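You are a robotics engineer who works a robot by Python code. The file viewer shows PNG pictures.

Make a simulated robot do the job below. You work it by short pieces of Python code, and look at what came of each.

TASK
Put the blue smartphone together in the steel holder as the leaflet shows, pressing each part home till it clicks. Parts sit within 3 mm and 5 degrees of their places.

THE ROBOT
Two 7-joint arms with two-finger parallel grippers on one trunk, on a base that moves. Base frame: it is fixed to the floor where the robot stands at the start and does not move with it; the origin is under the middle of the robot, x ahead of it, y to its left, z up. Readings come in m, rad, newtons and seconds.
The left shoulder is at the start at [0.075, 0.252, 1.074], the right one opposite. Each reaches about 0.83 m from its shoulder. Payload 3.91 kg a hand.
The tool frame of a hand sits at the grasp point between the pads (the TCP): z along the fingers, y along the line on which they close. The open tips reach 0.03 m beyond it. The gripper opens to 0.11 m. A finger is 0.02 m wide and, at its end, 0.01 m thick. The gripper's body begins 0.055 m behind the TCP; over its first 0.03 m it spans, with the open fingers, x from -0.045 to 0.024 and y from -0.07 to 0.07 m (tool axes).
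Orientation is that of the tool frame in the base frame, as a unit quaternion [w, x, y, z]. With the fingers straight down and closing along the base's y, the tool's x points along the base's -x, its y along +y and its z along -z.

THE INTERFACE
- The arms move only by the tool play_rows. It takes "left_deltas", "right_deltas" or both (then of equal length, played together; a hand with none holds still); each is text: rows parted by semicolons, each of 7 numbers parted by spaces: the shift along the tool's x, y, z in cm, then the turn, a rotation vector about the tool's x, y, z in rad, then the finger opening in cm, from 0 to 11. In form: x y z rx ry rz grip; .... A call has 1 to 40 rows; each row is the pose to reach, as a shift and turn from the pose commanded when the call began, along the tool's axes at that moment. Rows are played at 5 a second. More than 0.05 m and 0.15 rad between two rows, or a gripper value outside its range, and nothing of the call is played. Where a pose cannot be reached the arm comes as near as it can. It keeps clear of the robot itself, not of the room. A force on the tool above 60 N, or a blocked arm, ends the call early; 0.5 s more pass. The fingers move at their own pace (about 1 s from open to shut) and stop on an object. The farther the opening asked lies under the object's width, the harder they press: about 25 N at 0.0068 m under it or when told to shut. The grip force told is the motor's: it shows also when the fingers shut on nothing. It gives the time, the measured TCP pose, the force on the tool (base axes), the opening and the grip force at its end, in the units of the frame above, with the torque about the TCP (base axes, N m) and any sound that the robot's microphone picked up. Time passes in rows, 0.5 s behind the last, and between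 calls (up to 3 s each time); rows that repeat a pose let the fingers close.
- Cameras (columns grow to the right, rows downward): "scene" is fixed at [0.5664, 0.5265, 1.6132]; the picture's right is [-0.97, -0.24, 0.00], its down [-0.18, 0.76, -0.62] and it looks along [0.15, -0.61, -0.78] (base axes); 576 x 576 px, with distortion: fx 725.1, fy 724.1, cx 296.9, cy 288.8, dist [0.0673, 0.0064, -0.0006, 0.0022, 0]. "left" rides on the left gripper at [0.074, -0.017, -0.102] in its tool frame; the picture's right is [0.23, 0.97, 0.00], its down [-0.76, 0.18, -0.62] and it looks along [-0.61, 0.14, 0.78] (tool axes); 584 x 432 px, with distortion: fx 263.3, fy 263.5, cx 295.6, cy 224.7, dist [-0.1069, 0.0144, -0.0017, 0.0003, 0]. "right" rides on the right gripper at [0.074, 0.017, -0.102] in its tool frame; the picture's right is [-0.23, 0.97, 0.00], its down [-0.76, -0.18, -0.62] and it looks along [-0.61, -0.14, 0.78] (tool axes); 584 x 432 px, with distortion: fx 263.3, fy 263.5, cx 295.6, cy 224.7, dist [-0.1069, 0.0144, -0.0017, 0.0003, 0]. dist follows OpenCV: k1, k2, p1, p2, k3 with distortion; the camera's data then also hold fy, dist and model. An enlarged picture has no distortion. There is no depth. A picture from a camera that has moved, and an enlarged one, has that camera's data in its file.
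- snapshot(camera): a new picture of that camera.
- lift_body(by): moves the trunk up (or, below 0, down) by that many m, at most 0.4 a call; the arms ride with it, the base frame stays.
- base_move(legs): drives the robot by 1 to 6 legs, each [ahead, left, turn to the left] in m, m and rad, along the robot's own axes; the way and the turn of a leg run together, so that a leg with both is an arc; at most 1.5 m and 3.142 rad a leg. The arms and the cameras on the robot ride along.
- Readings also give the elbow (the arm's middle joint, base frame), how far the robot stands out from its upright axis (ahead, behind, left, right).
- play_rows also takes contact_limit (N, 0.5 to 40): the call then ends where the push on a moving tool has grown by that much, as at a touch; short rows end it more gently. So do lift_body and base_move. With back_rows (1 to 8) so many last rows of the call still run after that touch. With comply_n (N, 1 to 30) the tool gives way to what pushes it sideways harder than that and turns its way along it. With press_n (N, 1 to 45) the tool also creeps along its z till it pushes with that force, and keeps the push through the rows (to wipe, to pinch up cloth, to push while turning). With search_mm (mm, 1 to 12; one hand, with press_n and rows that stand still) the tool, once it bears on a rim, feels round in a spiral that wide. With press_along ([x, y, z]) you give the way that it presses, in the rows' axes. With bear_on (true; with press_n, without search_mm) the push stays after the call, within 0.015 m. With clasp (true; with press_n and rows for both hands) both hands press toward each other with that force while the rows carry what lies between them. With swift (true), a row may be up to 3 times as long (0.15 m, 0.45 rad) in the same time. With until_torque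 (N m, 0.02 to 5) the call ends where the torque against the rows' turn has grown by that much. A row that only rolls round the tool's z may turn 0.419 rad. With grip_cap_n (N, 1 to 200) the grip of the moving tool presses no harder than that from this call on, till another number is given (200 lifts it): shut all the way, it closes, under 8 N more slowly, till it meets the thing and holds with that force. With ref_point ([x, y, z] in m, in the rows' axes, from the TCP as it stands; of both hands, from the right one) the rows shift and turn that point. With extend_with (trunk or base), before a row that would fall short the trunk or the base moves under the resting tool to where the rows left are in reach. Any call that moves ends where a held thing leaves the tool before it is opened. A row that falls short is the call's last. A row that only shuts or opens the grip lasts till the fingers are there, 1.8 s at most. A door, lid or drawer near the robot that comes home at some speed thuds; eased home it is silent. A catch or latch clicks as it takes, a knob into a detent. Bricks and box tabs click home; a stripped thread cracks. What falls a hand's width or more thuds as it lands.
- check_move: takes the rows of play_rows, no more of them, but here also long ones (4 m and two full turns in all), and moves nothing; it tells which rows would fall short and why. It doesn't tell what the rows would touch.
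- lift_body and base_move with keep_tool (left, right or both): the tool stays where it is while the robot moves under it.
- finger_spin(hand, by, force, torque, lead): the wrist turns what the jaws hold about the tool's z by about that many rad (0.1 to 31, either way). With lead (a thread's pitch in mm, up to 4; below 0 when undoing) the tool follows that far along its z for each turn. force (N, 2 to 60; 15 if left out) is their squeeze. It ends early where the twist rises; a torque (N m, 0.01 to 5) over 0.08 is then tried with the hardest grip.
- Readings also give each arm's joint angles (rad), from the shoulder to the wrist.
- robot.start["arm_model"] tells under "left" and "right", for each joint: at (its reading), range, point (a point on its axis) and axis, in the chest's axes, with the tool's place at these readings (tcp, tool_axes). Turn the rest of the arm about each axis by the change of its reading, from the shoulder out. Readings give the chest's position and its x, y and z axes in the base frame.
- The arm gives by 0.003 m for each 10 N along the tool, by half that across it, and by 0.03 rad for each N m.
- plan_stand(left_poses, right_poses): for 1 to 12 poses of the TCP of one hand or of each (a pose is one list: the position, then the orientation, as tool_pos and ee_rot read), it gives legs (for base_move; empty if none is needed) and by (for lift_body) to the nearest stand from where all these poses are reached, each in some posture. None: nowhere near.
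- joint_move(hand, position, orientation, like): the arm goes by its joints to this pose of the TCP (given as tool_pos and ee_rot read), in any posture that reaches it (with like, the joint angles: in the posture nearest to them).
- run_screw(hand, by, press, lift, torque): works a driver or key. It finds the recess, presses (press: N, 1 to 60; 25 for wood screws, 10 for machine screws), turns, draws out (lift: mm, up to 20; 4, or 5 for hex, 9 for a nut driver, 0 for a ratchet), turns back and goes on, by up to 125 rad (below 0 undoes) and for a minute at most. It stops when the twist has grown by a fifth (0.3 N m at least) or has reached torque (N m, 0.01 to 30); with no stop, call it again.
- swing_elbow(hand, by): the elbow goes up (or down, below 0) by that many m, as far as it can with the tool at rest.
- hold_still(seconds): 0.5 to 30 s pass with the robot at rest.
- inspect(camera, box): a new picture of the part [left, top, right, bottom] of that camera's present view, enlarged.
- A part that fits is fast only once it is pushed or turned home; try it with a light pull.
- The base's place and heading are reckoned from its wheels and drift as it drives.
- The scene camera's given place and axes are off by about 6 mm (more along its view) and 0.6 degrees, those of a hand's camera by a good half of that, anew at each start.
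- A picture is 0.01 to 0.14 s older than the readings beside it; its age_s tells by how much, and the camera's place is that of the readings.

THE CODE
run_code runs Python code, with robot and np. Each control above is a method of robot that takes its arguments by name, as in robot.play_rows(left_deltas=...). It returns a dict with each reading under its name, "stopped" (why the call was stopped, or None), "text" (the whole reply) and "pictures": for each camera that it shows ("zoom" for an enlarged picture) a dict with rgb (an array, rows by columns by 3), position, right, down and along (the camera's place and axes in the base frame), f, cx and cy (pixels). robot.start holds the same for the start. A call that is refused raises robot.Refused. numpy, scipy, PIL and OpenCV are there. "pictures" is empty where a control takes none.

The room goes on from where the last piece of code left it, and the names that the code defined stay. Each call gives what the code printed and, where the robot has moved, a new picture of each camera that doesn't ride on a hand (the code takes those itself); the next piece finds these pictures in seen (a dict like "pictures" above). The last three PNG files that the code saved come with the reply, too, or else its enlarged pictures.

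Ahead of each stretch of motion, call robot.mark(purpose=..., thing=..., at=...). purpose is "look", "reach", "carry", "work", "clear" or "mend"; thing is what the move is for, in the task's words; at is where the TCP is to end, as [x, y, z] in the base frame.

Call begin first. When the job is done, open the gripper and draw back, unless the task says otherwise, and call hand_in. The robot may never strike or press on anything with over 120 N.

Request:
begin()

```text
The code runs in /workdir/runs/start0.
time_s: 0.0
left_tool_pos: [0.5029, 0.2485, 1.2098]
left_ee_rot: [0.0, -0.001, 1.0, 0.0]
left_wrist_force: [-0.2, -0.4, 0.1]
left_wrist_torque: [0.03, 0.01, -0.01]
left_finger_gap: 0.11
left_gripper_force: 0.1
left_joint angles: [2.819, 0.637, -1.649, 1.349, -1.072, 2.011, -2.335]
left_elbow: [0.2939, 0.4261, 1.2551]
right_tool_pos: [0.4215, -0.0989, 1.2199]
right_ee_rot: [0.001, 0.001, 1.0, 0.001]
right_wrist_force: [0.0, 0.1, 0.1]
right_wrist_torque: [0.04, 0.04, 0.03]
right_finger_gap: 0.1098
right_gripper_force: 0.0
right_joint angles: [2.742, 0.401, -1.353, 1.517, -0.967, 2.011, -1.82]
right_elbow: [0.3276, -0.3549, 1.268]
trunk travel left (down, up): [-0.338, 0.176]
robot x, y, heading: [-0.0019, -0.0006, -0.003]
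stands out: [0.556, 0.309, 0.496, 0.427]
chest position: [0.0589, -0.0, 1.0836]
chest axes: [[0.8527, 0.0, -0.5224], [0.0, 1.0, 0.0], [0.5224, 0.0, 0.8527]]
at 0 s; pictures: scene
```

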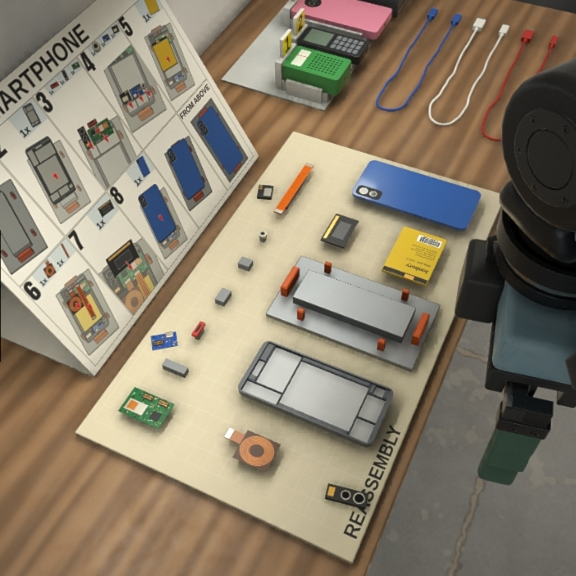

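```python
from PIL import Image
import cv2, json
print(robot.start.keys())
for k,v in robot.start.items():
    if k not in ('pictures','text'): print(k, v)
for k,v in robot.start['pictures'].items():
    print(k,{a:b for a,b in v.items() if a!='rgb'})
def save(p,name):
    Image.fromarray(np.asarray(p['rgb']).astype(np.uint8)).save(name)
L=robot.snapshot(camera='left'); R=robot.snapshot(camera='right')
print(L['text'])
save(L['pictures']['left'],'l.png'); save(R['pictures']['right'],'r.png')
z=robot.inspect(camera='scene',box=[0,0,288,380])
print({a:b for a,b in z['pictures']['zoom'].items() if a!='rgb'}, z['pictures']['zoom']['rgb'].shape)
save(z['pictures']['zoom'],'z.png')
```

```text
dict_keys(['stopped', 'text', 'time_s', 'left_tool_pos', 'left_ee_rot', 'left_wrist_force', 'left_wrist_torque', 'left_finger_gap', 'left_gripper_force', 'left_joint angles', 'left_elbow', 'right_tool_pos', 'right_ee_rot', 'right_wrist_force', 'right_wrist_torque', 'right_finger_gap', 'right_gripper_force', 'right_joint angles', 'right_elbow', 'trunk travel left (down, up)', 'robot x, y, heading', 'stands out', 'chest position', 'chest axes', 'pictures', 'arm_model'])
stopped None
time_s 0.0
left_tool_pos [0.5029, 0.2485, 1.2098]
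left_ee_rot [0.0, -0.001, 1.0, 0.0]
left_wrist_force [-0.2, -0.4, 0.1]
left_wrist_torque [0.03, 0.01, -0.01]
left_finger_gap 0.11
left_gripper_force 0.1
left_joint angles [2.819, 0.637, -1.649, 1.349, -1.072, 2.011, -2.335]
left_elbow [0.2939, 0.4261, 1.2551]
right_tool_pos [0.4215, -0.0989, 1.2199]
right_ee_rot [0.001, 0.001, 1.0, 0.001]
right_wrist_force [0.0, 0.1, 0.1]
right_wrist_torque [0.04, 0.04, 0.03]
right_finger_gap 0.1098
right_gripper_force 0.0
right_joint angles [2.742, 0.401, -1.353, 1.517, -0.967, 2.011, -1.82]
right_elbow [0.3276, -0.3549, 1.268]
trunk travel left (down, up) [-0.338, 0.176]
robot x, y, heading [-0.0019, -0.0006, -0.003]
stands out [0.556, 0.309, 0.496, 0.427]
chest position [0.0589, -0.0, 1.0836]
chest axes [[0.8527, 0.0, -0.5224], [0.0, 1.0, 0.0], [0.5224, 0.0, 0.8527]]
arm_model {'left': {'at': [2.81783, 0.6367, -1.64969, 1.35001, -1.07076, 2.00992, -2.33595], 'range': [[-1.15192, 2.96706], [-0.40143, 2.56563], [-2.56563, 2.56563], [0.03491, 2.51327], [-2.86234, 2.86234], [-2.00713, 2.00713], [-3.00197, 3.00197]], 'point': [[0.02, 0.182, 0.0], [0.02, 0.252, 0.0], [0.0455, 0.3114, 0.0761], [0.113, 0.4258, 0.2698], [0.1495, 0.3844, 0.3565], [0.2149, 0.2482, 0.5008], [0.2436, 0.2482, 0.4539]], 'axis': [[0.0, -1.0, 0.0], [-0.9481, 0.0, 0.3181], [-0.2558, -0.5946, -0.7623], [0.9302, 0.0634, -0.3615], [-0.3129, 0.6518, -0.6908], [0.6143, 0.6936, 0.3762], [-0.5226, 0.0004, 0.8526]], 'slides': [False, False, False, False, False, False, False], 'tcp': [0.3142, 0.2482, 0.3388], 'tool_axes': [[-0.8526, -0.0014, -0.5226], [-0.001, 1.0, -0.0011], [0.5226, -0.0004, -0.8526]]}, 'right': {'at': [2.74156, 0.4023, -1.35333, 1.51721, -0.96691, 2.00992, -1.82003], 'range': [[-1.15192, 2.96706], [-0.40143, 2.56563], [-2.56563, 2.56563], [0.03491, 2.51327],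 [-2.86234, 2.86234], [-2.00713, 2.00713], [-3.00197, 3.00197]], 'point': [[0.02, -0.182, 0.0], [0.02, -0.252, 0.0], [0.0558, -0.2911, 0.0846], [0.1378, -0.3553, 0.2951], [0.1456, -0.2824, 0.3671], [0.1392, -0.0993, 0.4676], [0.1679, -0.0993, 0.4207]], 'axis': [[0.0, -1.0, 0.0], [0.9211, 0.0, -0.3894], [0.3583, -0.3915, 0.8475], [-0.9323, -0.1986, 0.3024], [-0.0306, 0.8762, 0.4809], [-0.8261, 0.2487, -0.5056], [0.5223, 0.0011, -0.8528]], 'slides': [False, False, False, False, False, False, False], 'tcp': [0.2384, -0.0991, 0.3055], 'tool_axes': [[-0.8528, 0.002, -0.5223], [0.0012, 1.0, 0.002], [0.5223, 0.0011, -0.8528]]}}
scene {'position': array([0.5664, 0.5265, 1.6132]), 'right': array([-0.9716, -0.2367,  0.    ]), 'down': array([-0.1848,  0.7587, -0.6247]), 'along': array([ 0.1478, -0.607 , -0.7808]), 'f': 725.1, 'cx': 296.9, 'cy': 288.8, 'fy': 724.1, 'dist': array([ 0.0673,  0.0064, -0.0006,  0.0022,  0.    ]), 'model': 'radial', 'age_s': 0.032}
right {'position': array([ 0.3486, -0.0808,  1.3227]), 'right': array([ 2.302e-01,  9.732e-01, -8.000e-04]), 'down': array([ 0.7609, -0.1795,  0.6236]), 'along': array([ 0.6067, -0.1442, -0.7817]), 'f': 263.3, 'cx': 295.6, 'cy': 224.7, 'fy': 263.5, 'dist': array([-0.1069,  0.0144, -0.0017,  0.0003,  0.    ]), 'model': 'radial', 'age_s': 0.031}
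left {'position': array([0.4281, 0.2305, 1.311 ]), 'right': array([-2.279e-01,  9.737e-01, -2.000e-04]), 'down': array([0.7616, 0.1783, 0.6231]), 'along': array([ 0.6067,  0.1418, -0.7821]), 'f': 263.3, 'cx': 295.6, 'cy': 224.7, 'fy': 263.5, 'dist': array([-0.1069,  0.0144, -0.0017,  0.0003,  0.    ]), 'model': 'radial', 'age_s': 0.048}
taken
{'position': array([0.5664, 0.5265, 1.6132]), 'right': array([-0.9716, -0.2367,  0.    ]), 'down': array([-0.1848,  0.7587, -0.6247]), 'along': array([ 0.1478, -0.607 , -0.7808]), 'f': 1107.1, 'cx': 449.1, 'cy': 436.5, 'age_s': 0.032} (576, 576, 3)
at 0 s; pictures: l.png, r.png, z.png
```

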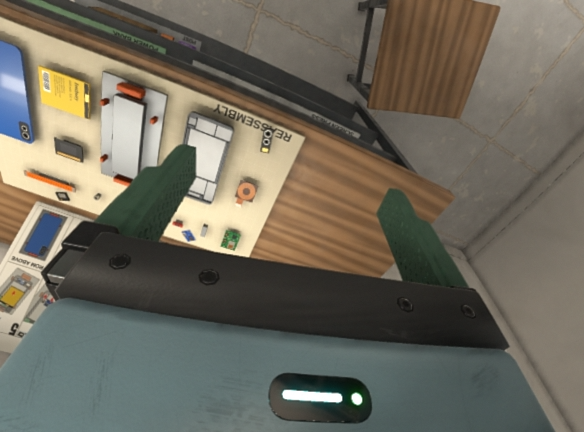

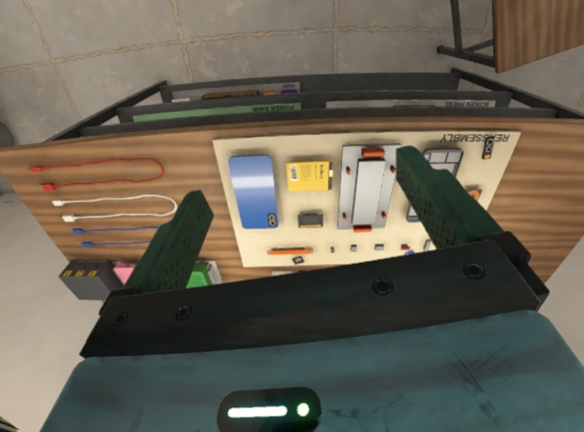

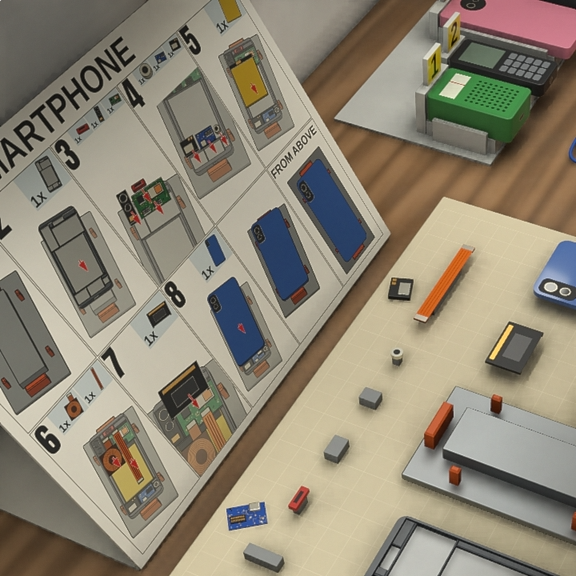

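```python
import time
def mosaic(cam, region, tile=96, step=80, S=6):
    x0,y0,x1,y1=region
    tiles=[]
    xs=list(range(x0,max(x1-tile,x0)+1,step)); 
    if xs[-1]+tile<x1: xs.append(x1-tile)
    ys=list(range(y0,max(y1-tile,y0)+1,step))
    if ys[-1]+tile<y1: ys.append(y1-tile)
    for y in ys:
        for x in xs:
            z=robot.inspect(camera=cam,box=[x,y,x+tile,y+tile])['pictures']['zoom']
            tiles.append(z)
    return tiles
def compose(tiles,f):
    # common pinhole
    lo=np.array([1e9,1e9]);hi=-lo
    for z in tiles:
        h,w=z['rgb'].shape[:2]
        a=np.array([(0-z['cx'])/z['f'],(0-z['cy'])/z['f']]);b=np.array([(w-z['cx'])/z['f'],(h-z['cy'])/z['f']])
        lo=np.minimum(lo,a);hi=np.maximum(hi,b)
    cx,cy=-lo*f; W,H=((hi-lo)*f).astype(int)
    acc=np.zeros((H,W,3),np.float32);wt=np.zeros((H,W),np.float32)
    for z in tiles:
        h,w=z['rgb'].shape[:2]; s=f/z['f']
        M=np.array([[s,0,cx-s*z['cx']],[0,s,cy-s*z['cy']]])
        yy,xx=np.mgrid[:h,:w]
        m=np.minimum(np.minimum(xx+1,w-xx),np.minimum(yy+1,h-yy)).astype(np.float32)
        acc+=cv2.warpAffine(z['rgb'].astype(np.float32)*m[...,None],M,(W,H))
        wt+=cv2.warpAffine(m,M,(W,H))
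    im=(acc/np.maximum(wt,1e-3)[...,None]).clip(0,255).astype(np.uint8)
    z=tiles[0]
    return dict(rgb=im,f=f,cx=cx,cy=cy,position=np.array(z['position']),right=np.array(z['right']),down=np.array(z['down']),along=np.array(z['along']))
t=time.time()
tl=mosaic('scene',[0,0,576,576])
S0=compose(tl,725.1*6)
print(time.time()-t,S0['rgb'].shape,S0['cx'],S0['cy'],tl[0]['f'],tl[0]['cx'],tl[0]['cy'])
Image.fromarray(S0['rgb']).save('S0.jpg',quality=95)
Image.fromarray(S0['rgb'][:2300,:1600]).resize((1113,1600)).save('a.png')
```

```text
29.79462718963623 (3433, 3424, 3) 1765.2375051423871 1720.0948347579654 4409.4 1781.6 1732.1
at 0 s; pictures: a.png
```

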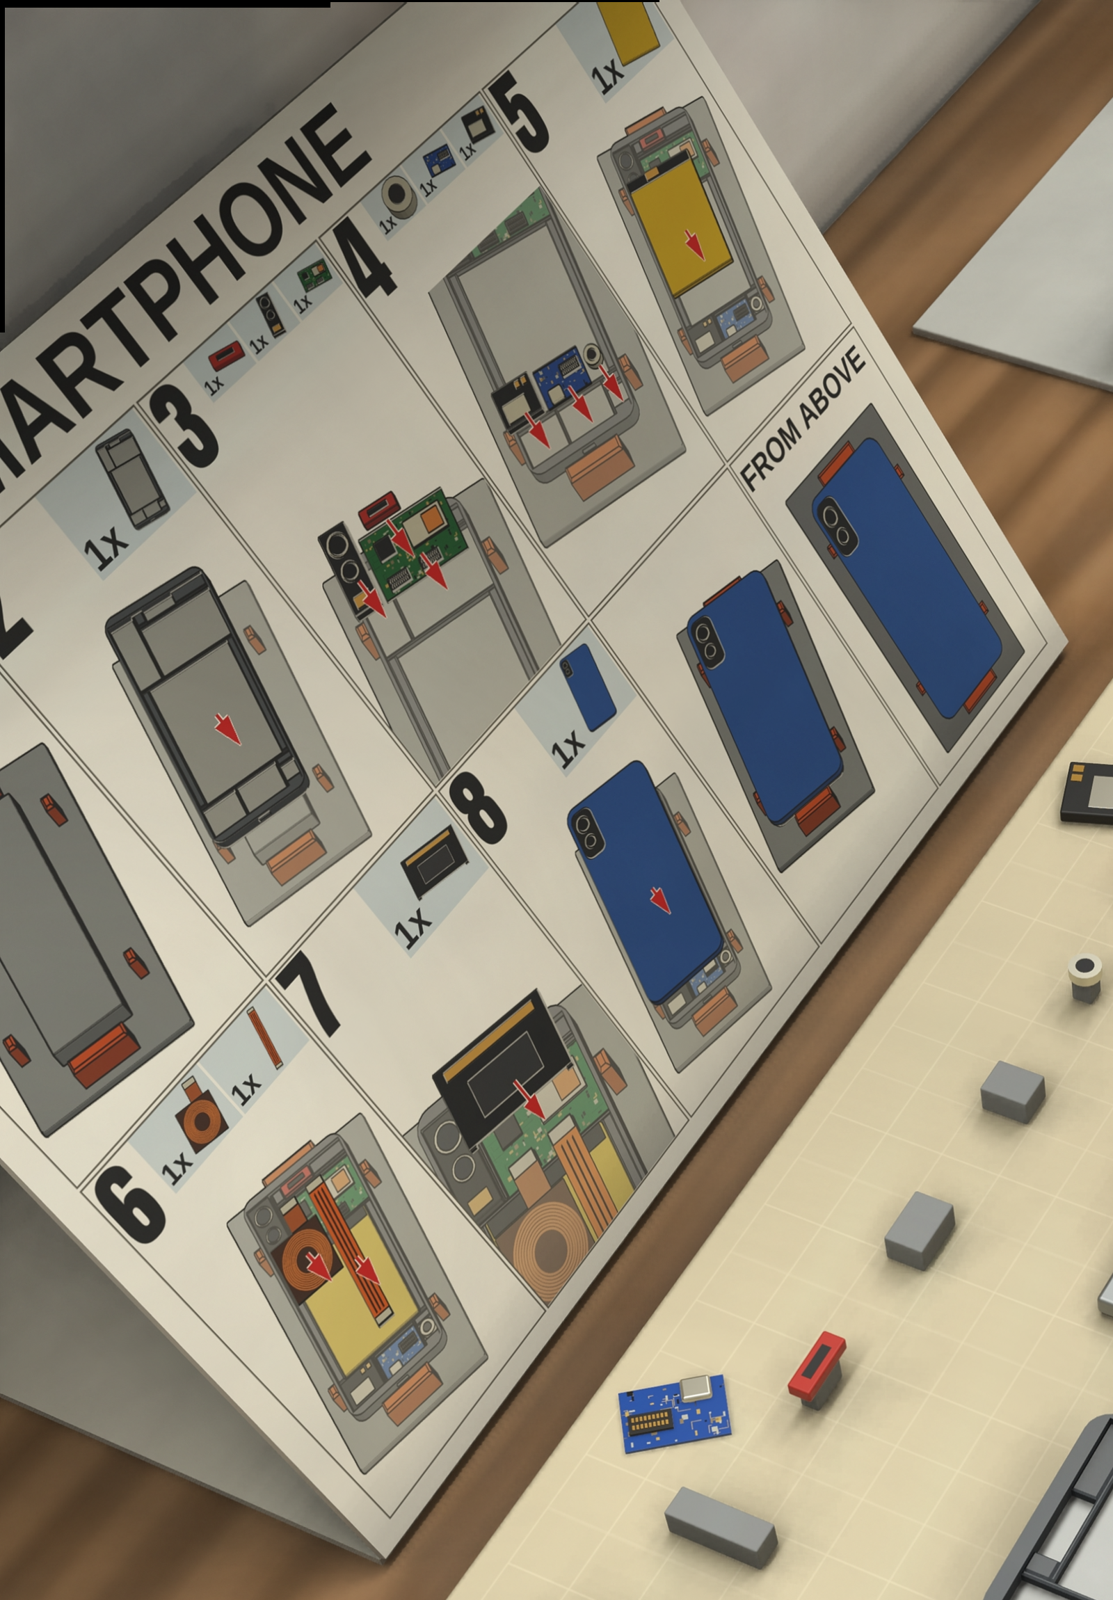

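```python
k=2300/1600
src=np.float32([[81,1190],[853,328],[1046,642],[390,1517]])*k
PW,PH=700,1100
dst=np.float32([[0,PH],[5*PW,PH],[5*PW,2*PH],[0,2*PH]])
Hm=cv2.getPerspectiveTransform(src,dst)
LF=cv2.warpPerspective(S0['rgb'],Hm,(5*PW,2*PH),flags=cv2.INTER_CUBIC)
Image.fromarray(LF[:PH,PW:3*PW]).save('a.png')
Image.fromarray(LF[:PH,3*PW:]).save('b.png')
Image.fromarray(LF[PH:,:2*PW]).save('c.png')
```

```text
at 0 s; pictures: a.png, b.png, c.png
```

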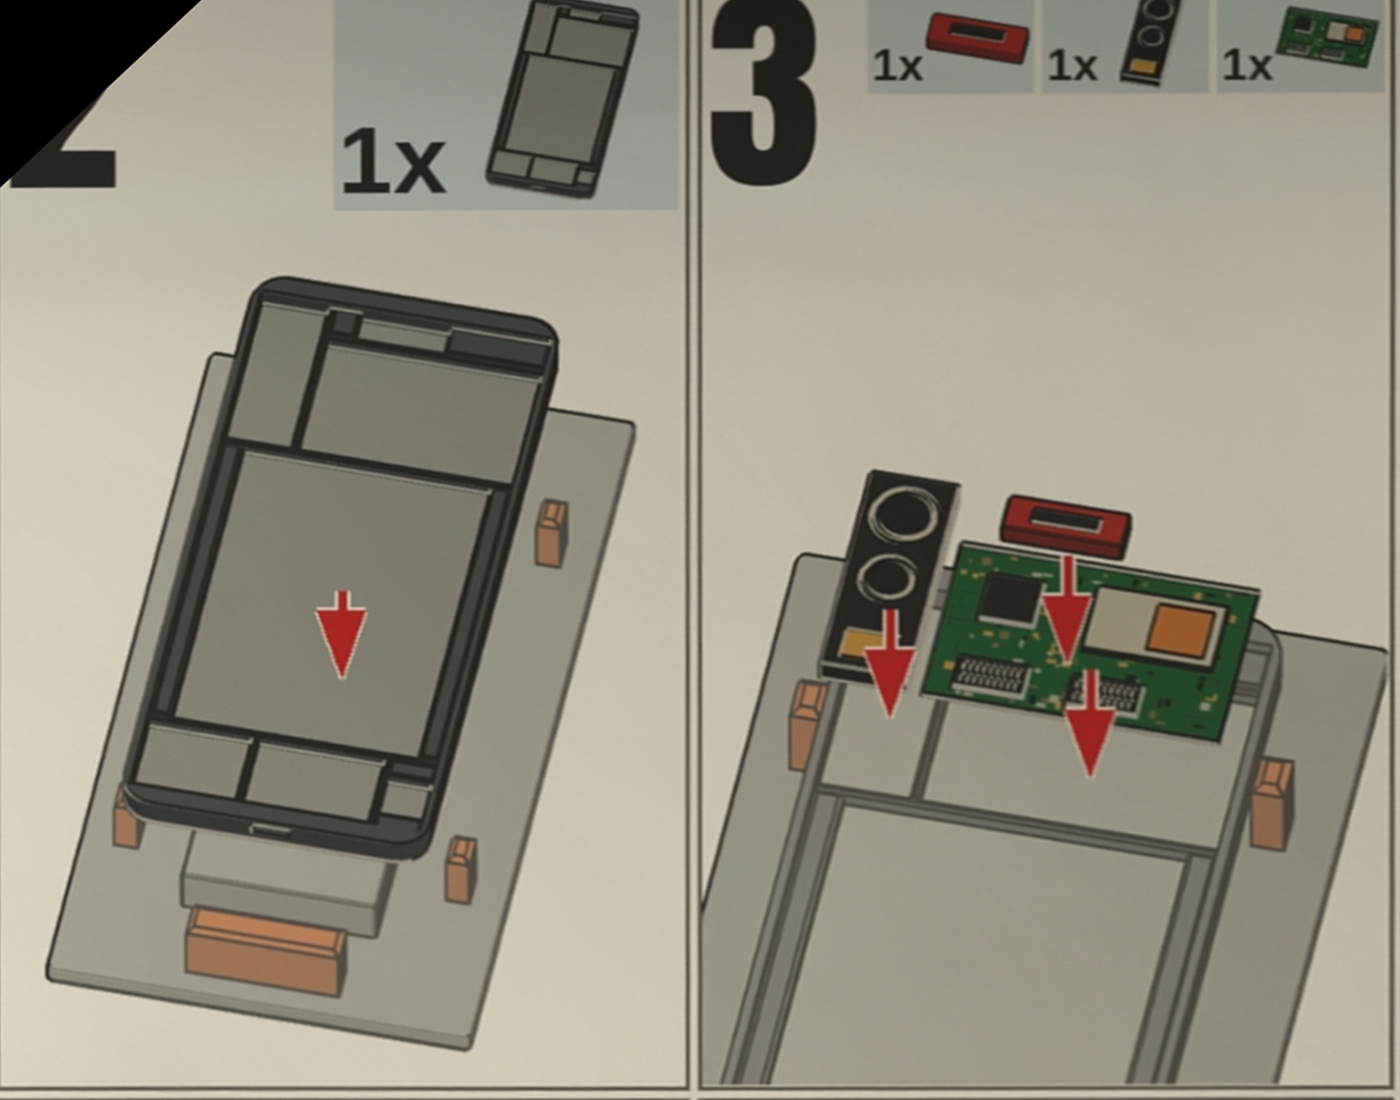

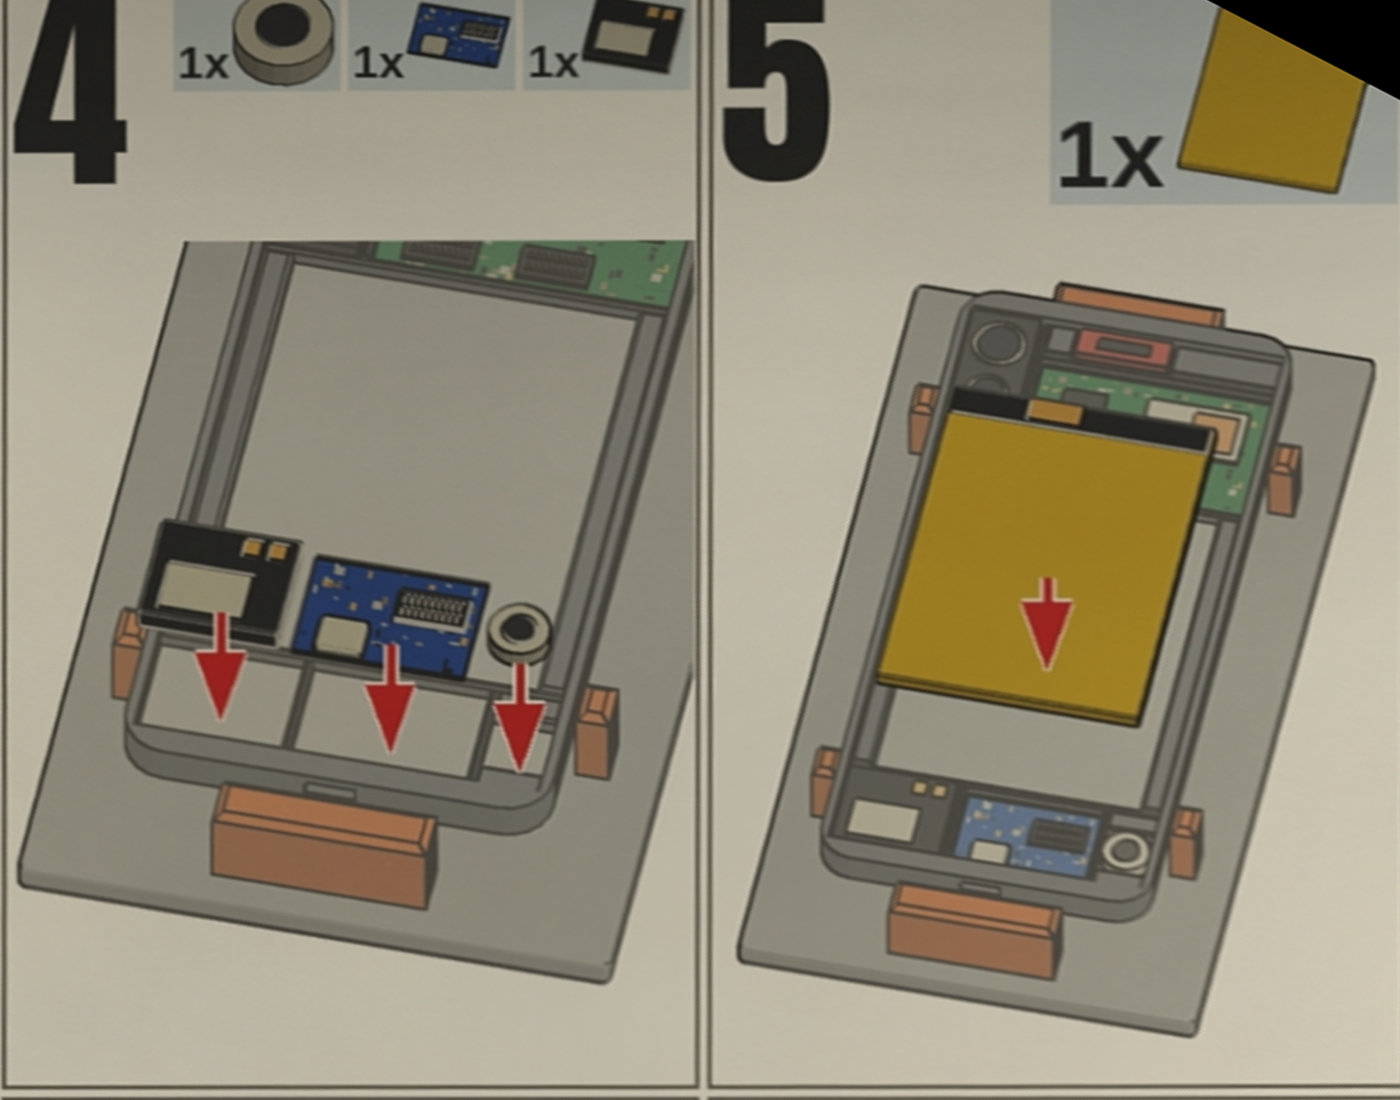

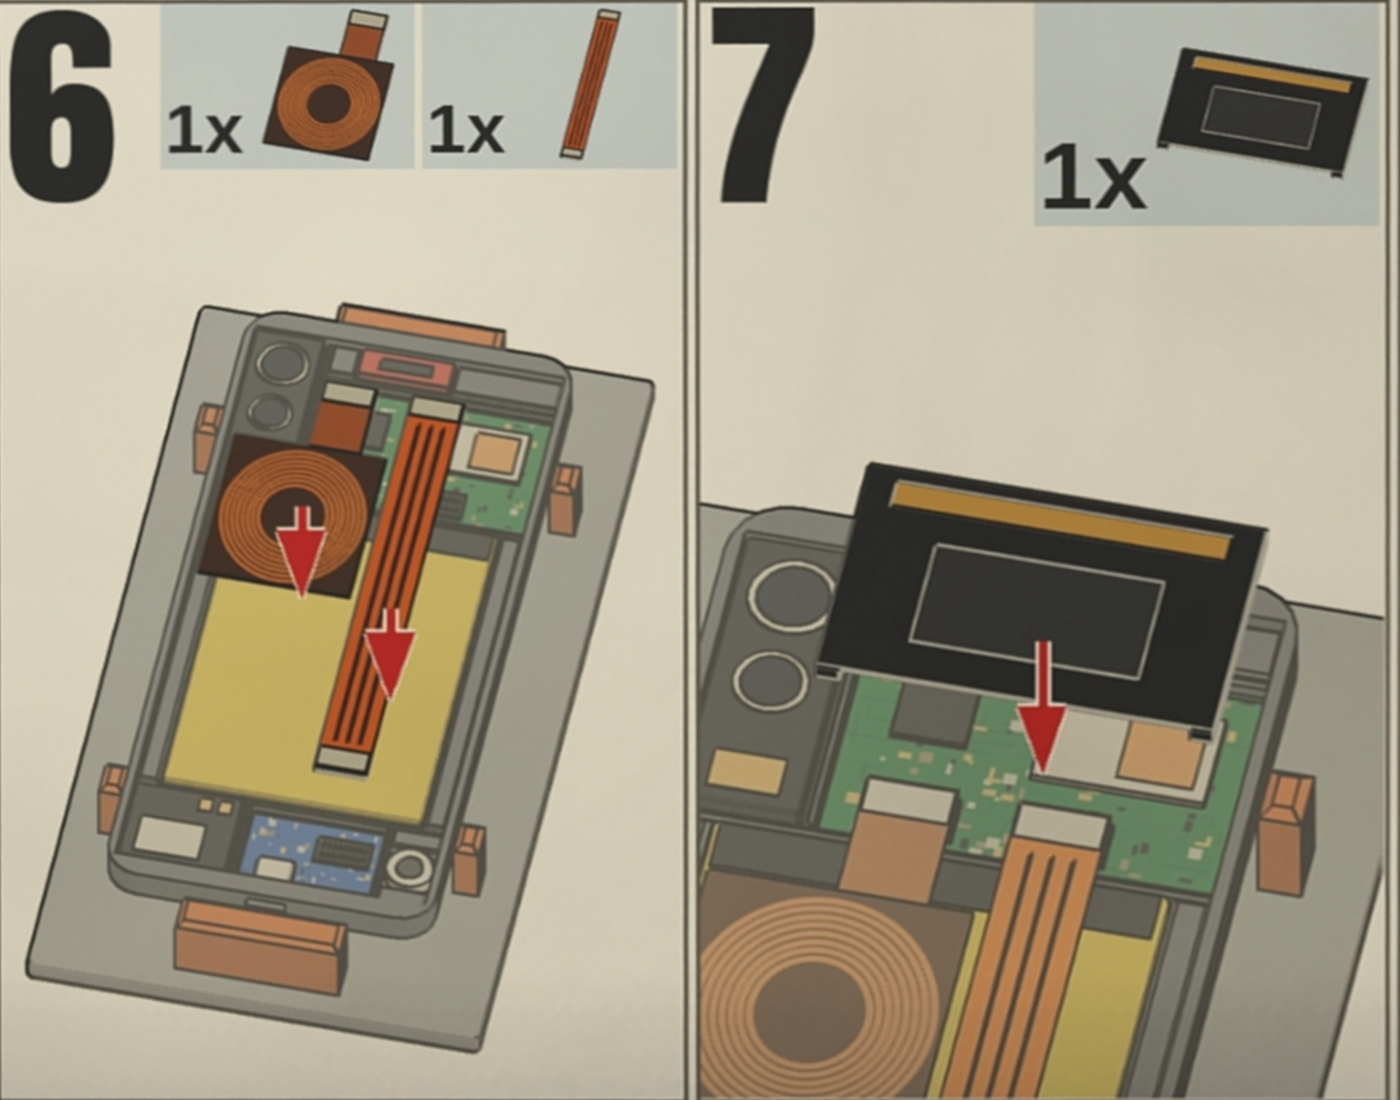

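```python
Image.fromarray(np.hstack([LF[:PH,:PW],LF[PH:,2*PW:]])).resize((1960,770)).save('a.png')
Image.fromarray(S0['rgb'][750:2150,1400:3000]).save('b.png')
Image.fromarray(S0['rgb'][1800:3200,650:2650]).save('c.png')
```

```text
at 0 s; pictures: a.png, b.png, c.png
```

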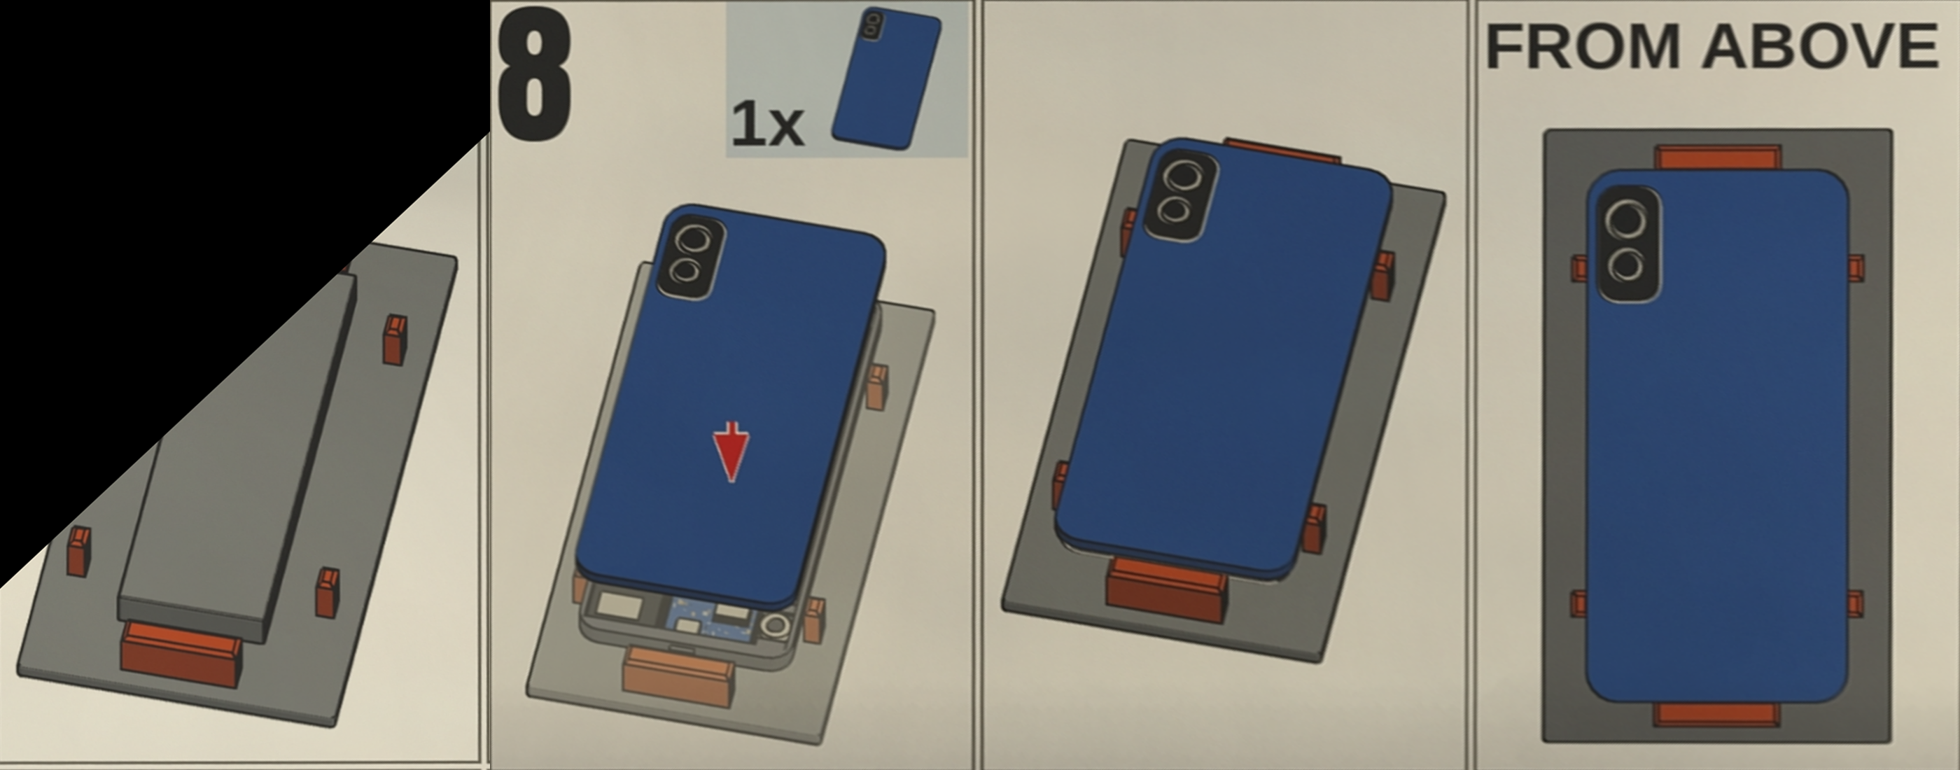

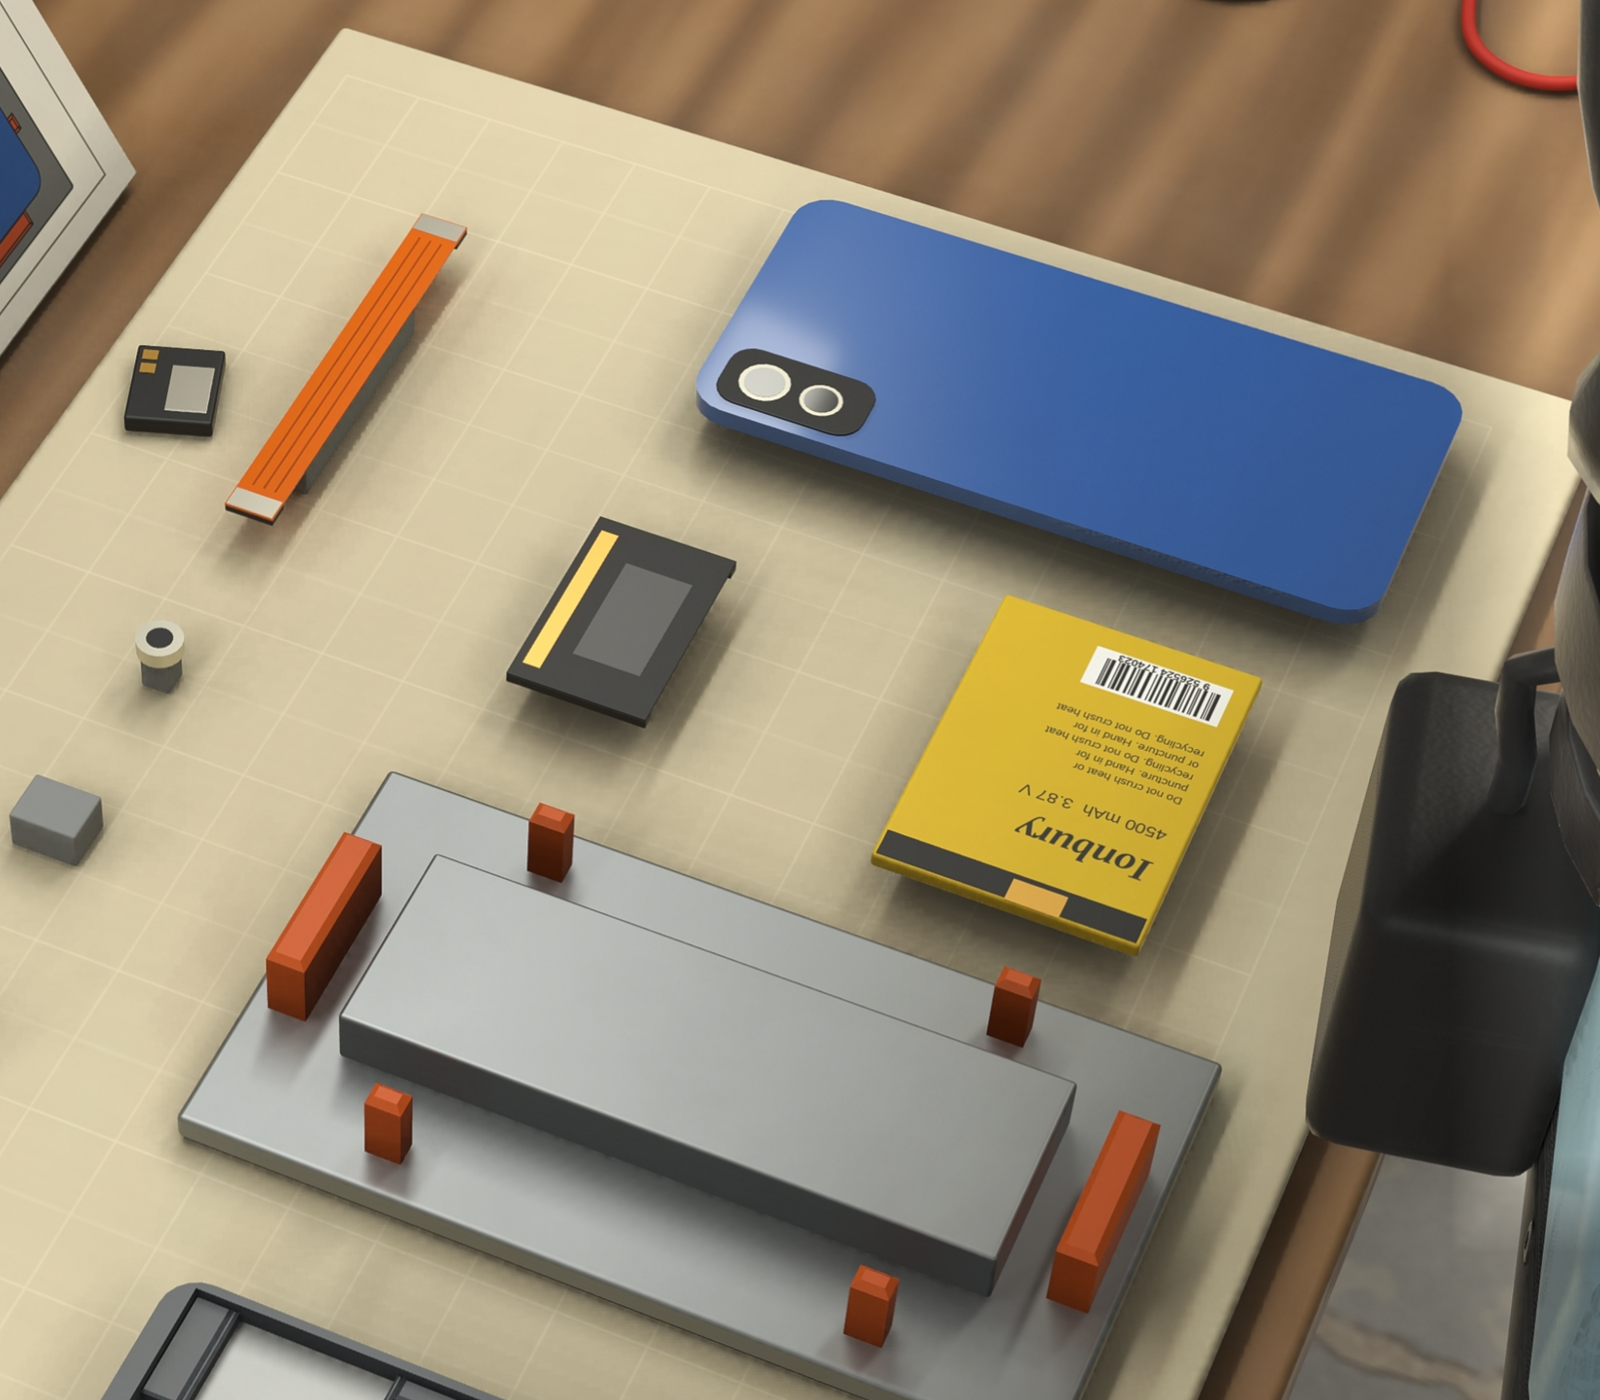

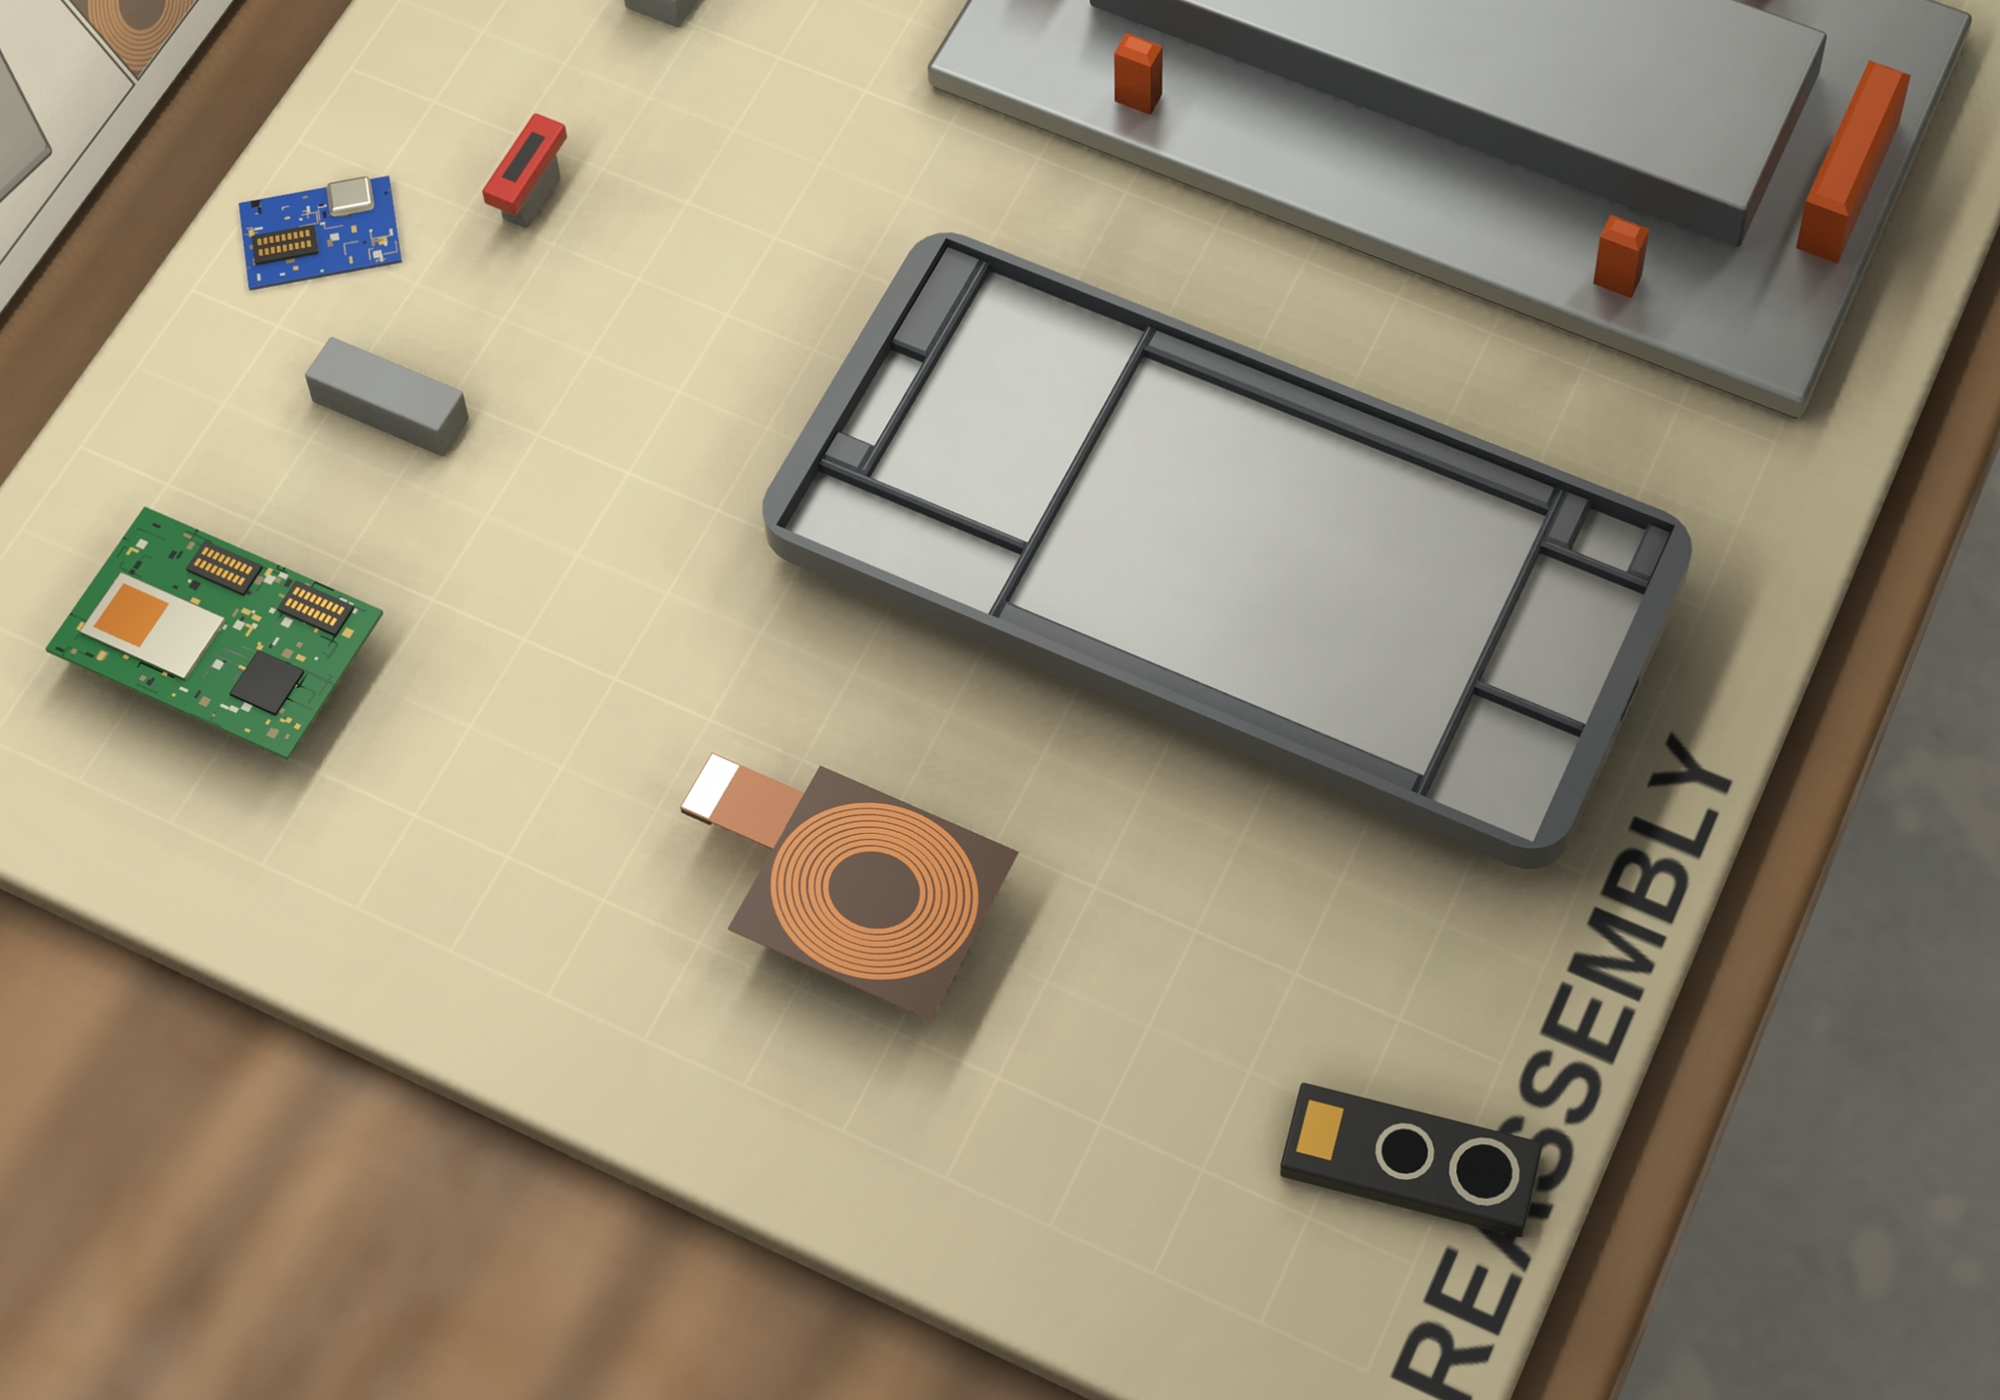

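```python
L0=compose(mosaic('left',[0,0,500,310],tile=72,step=62),263.3*6)
R0=compose(mosaic('right',[100,100,560,320],tile=72,step=62),263.3*6)
print(L0['rgb'].shape,R0['rgb'].shape)
z=robot.inspect(camera='left',box=[100,100,172,172])['pictures']['zoom'];print(z['rgb'].shape,z['f'],z['cx'],z['cy'])
Image.fromarray(L0['rgb'][150:1900,:2250]).save('a.png')
Image.fromarray(R0['rgb'][100:1150,650:2750]).save('b.png')
```

```text
(2260, 3760, 3) (1518, 3233, 3)
(436, 584, 3) 1405.9 1202.8 725.1
at 0 s; pictures: none, as the robot has not moved
```

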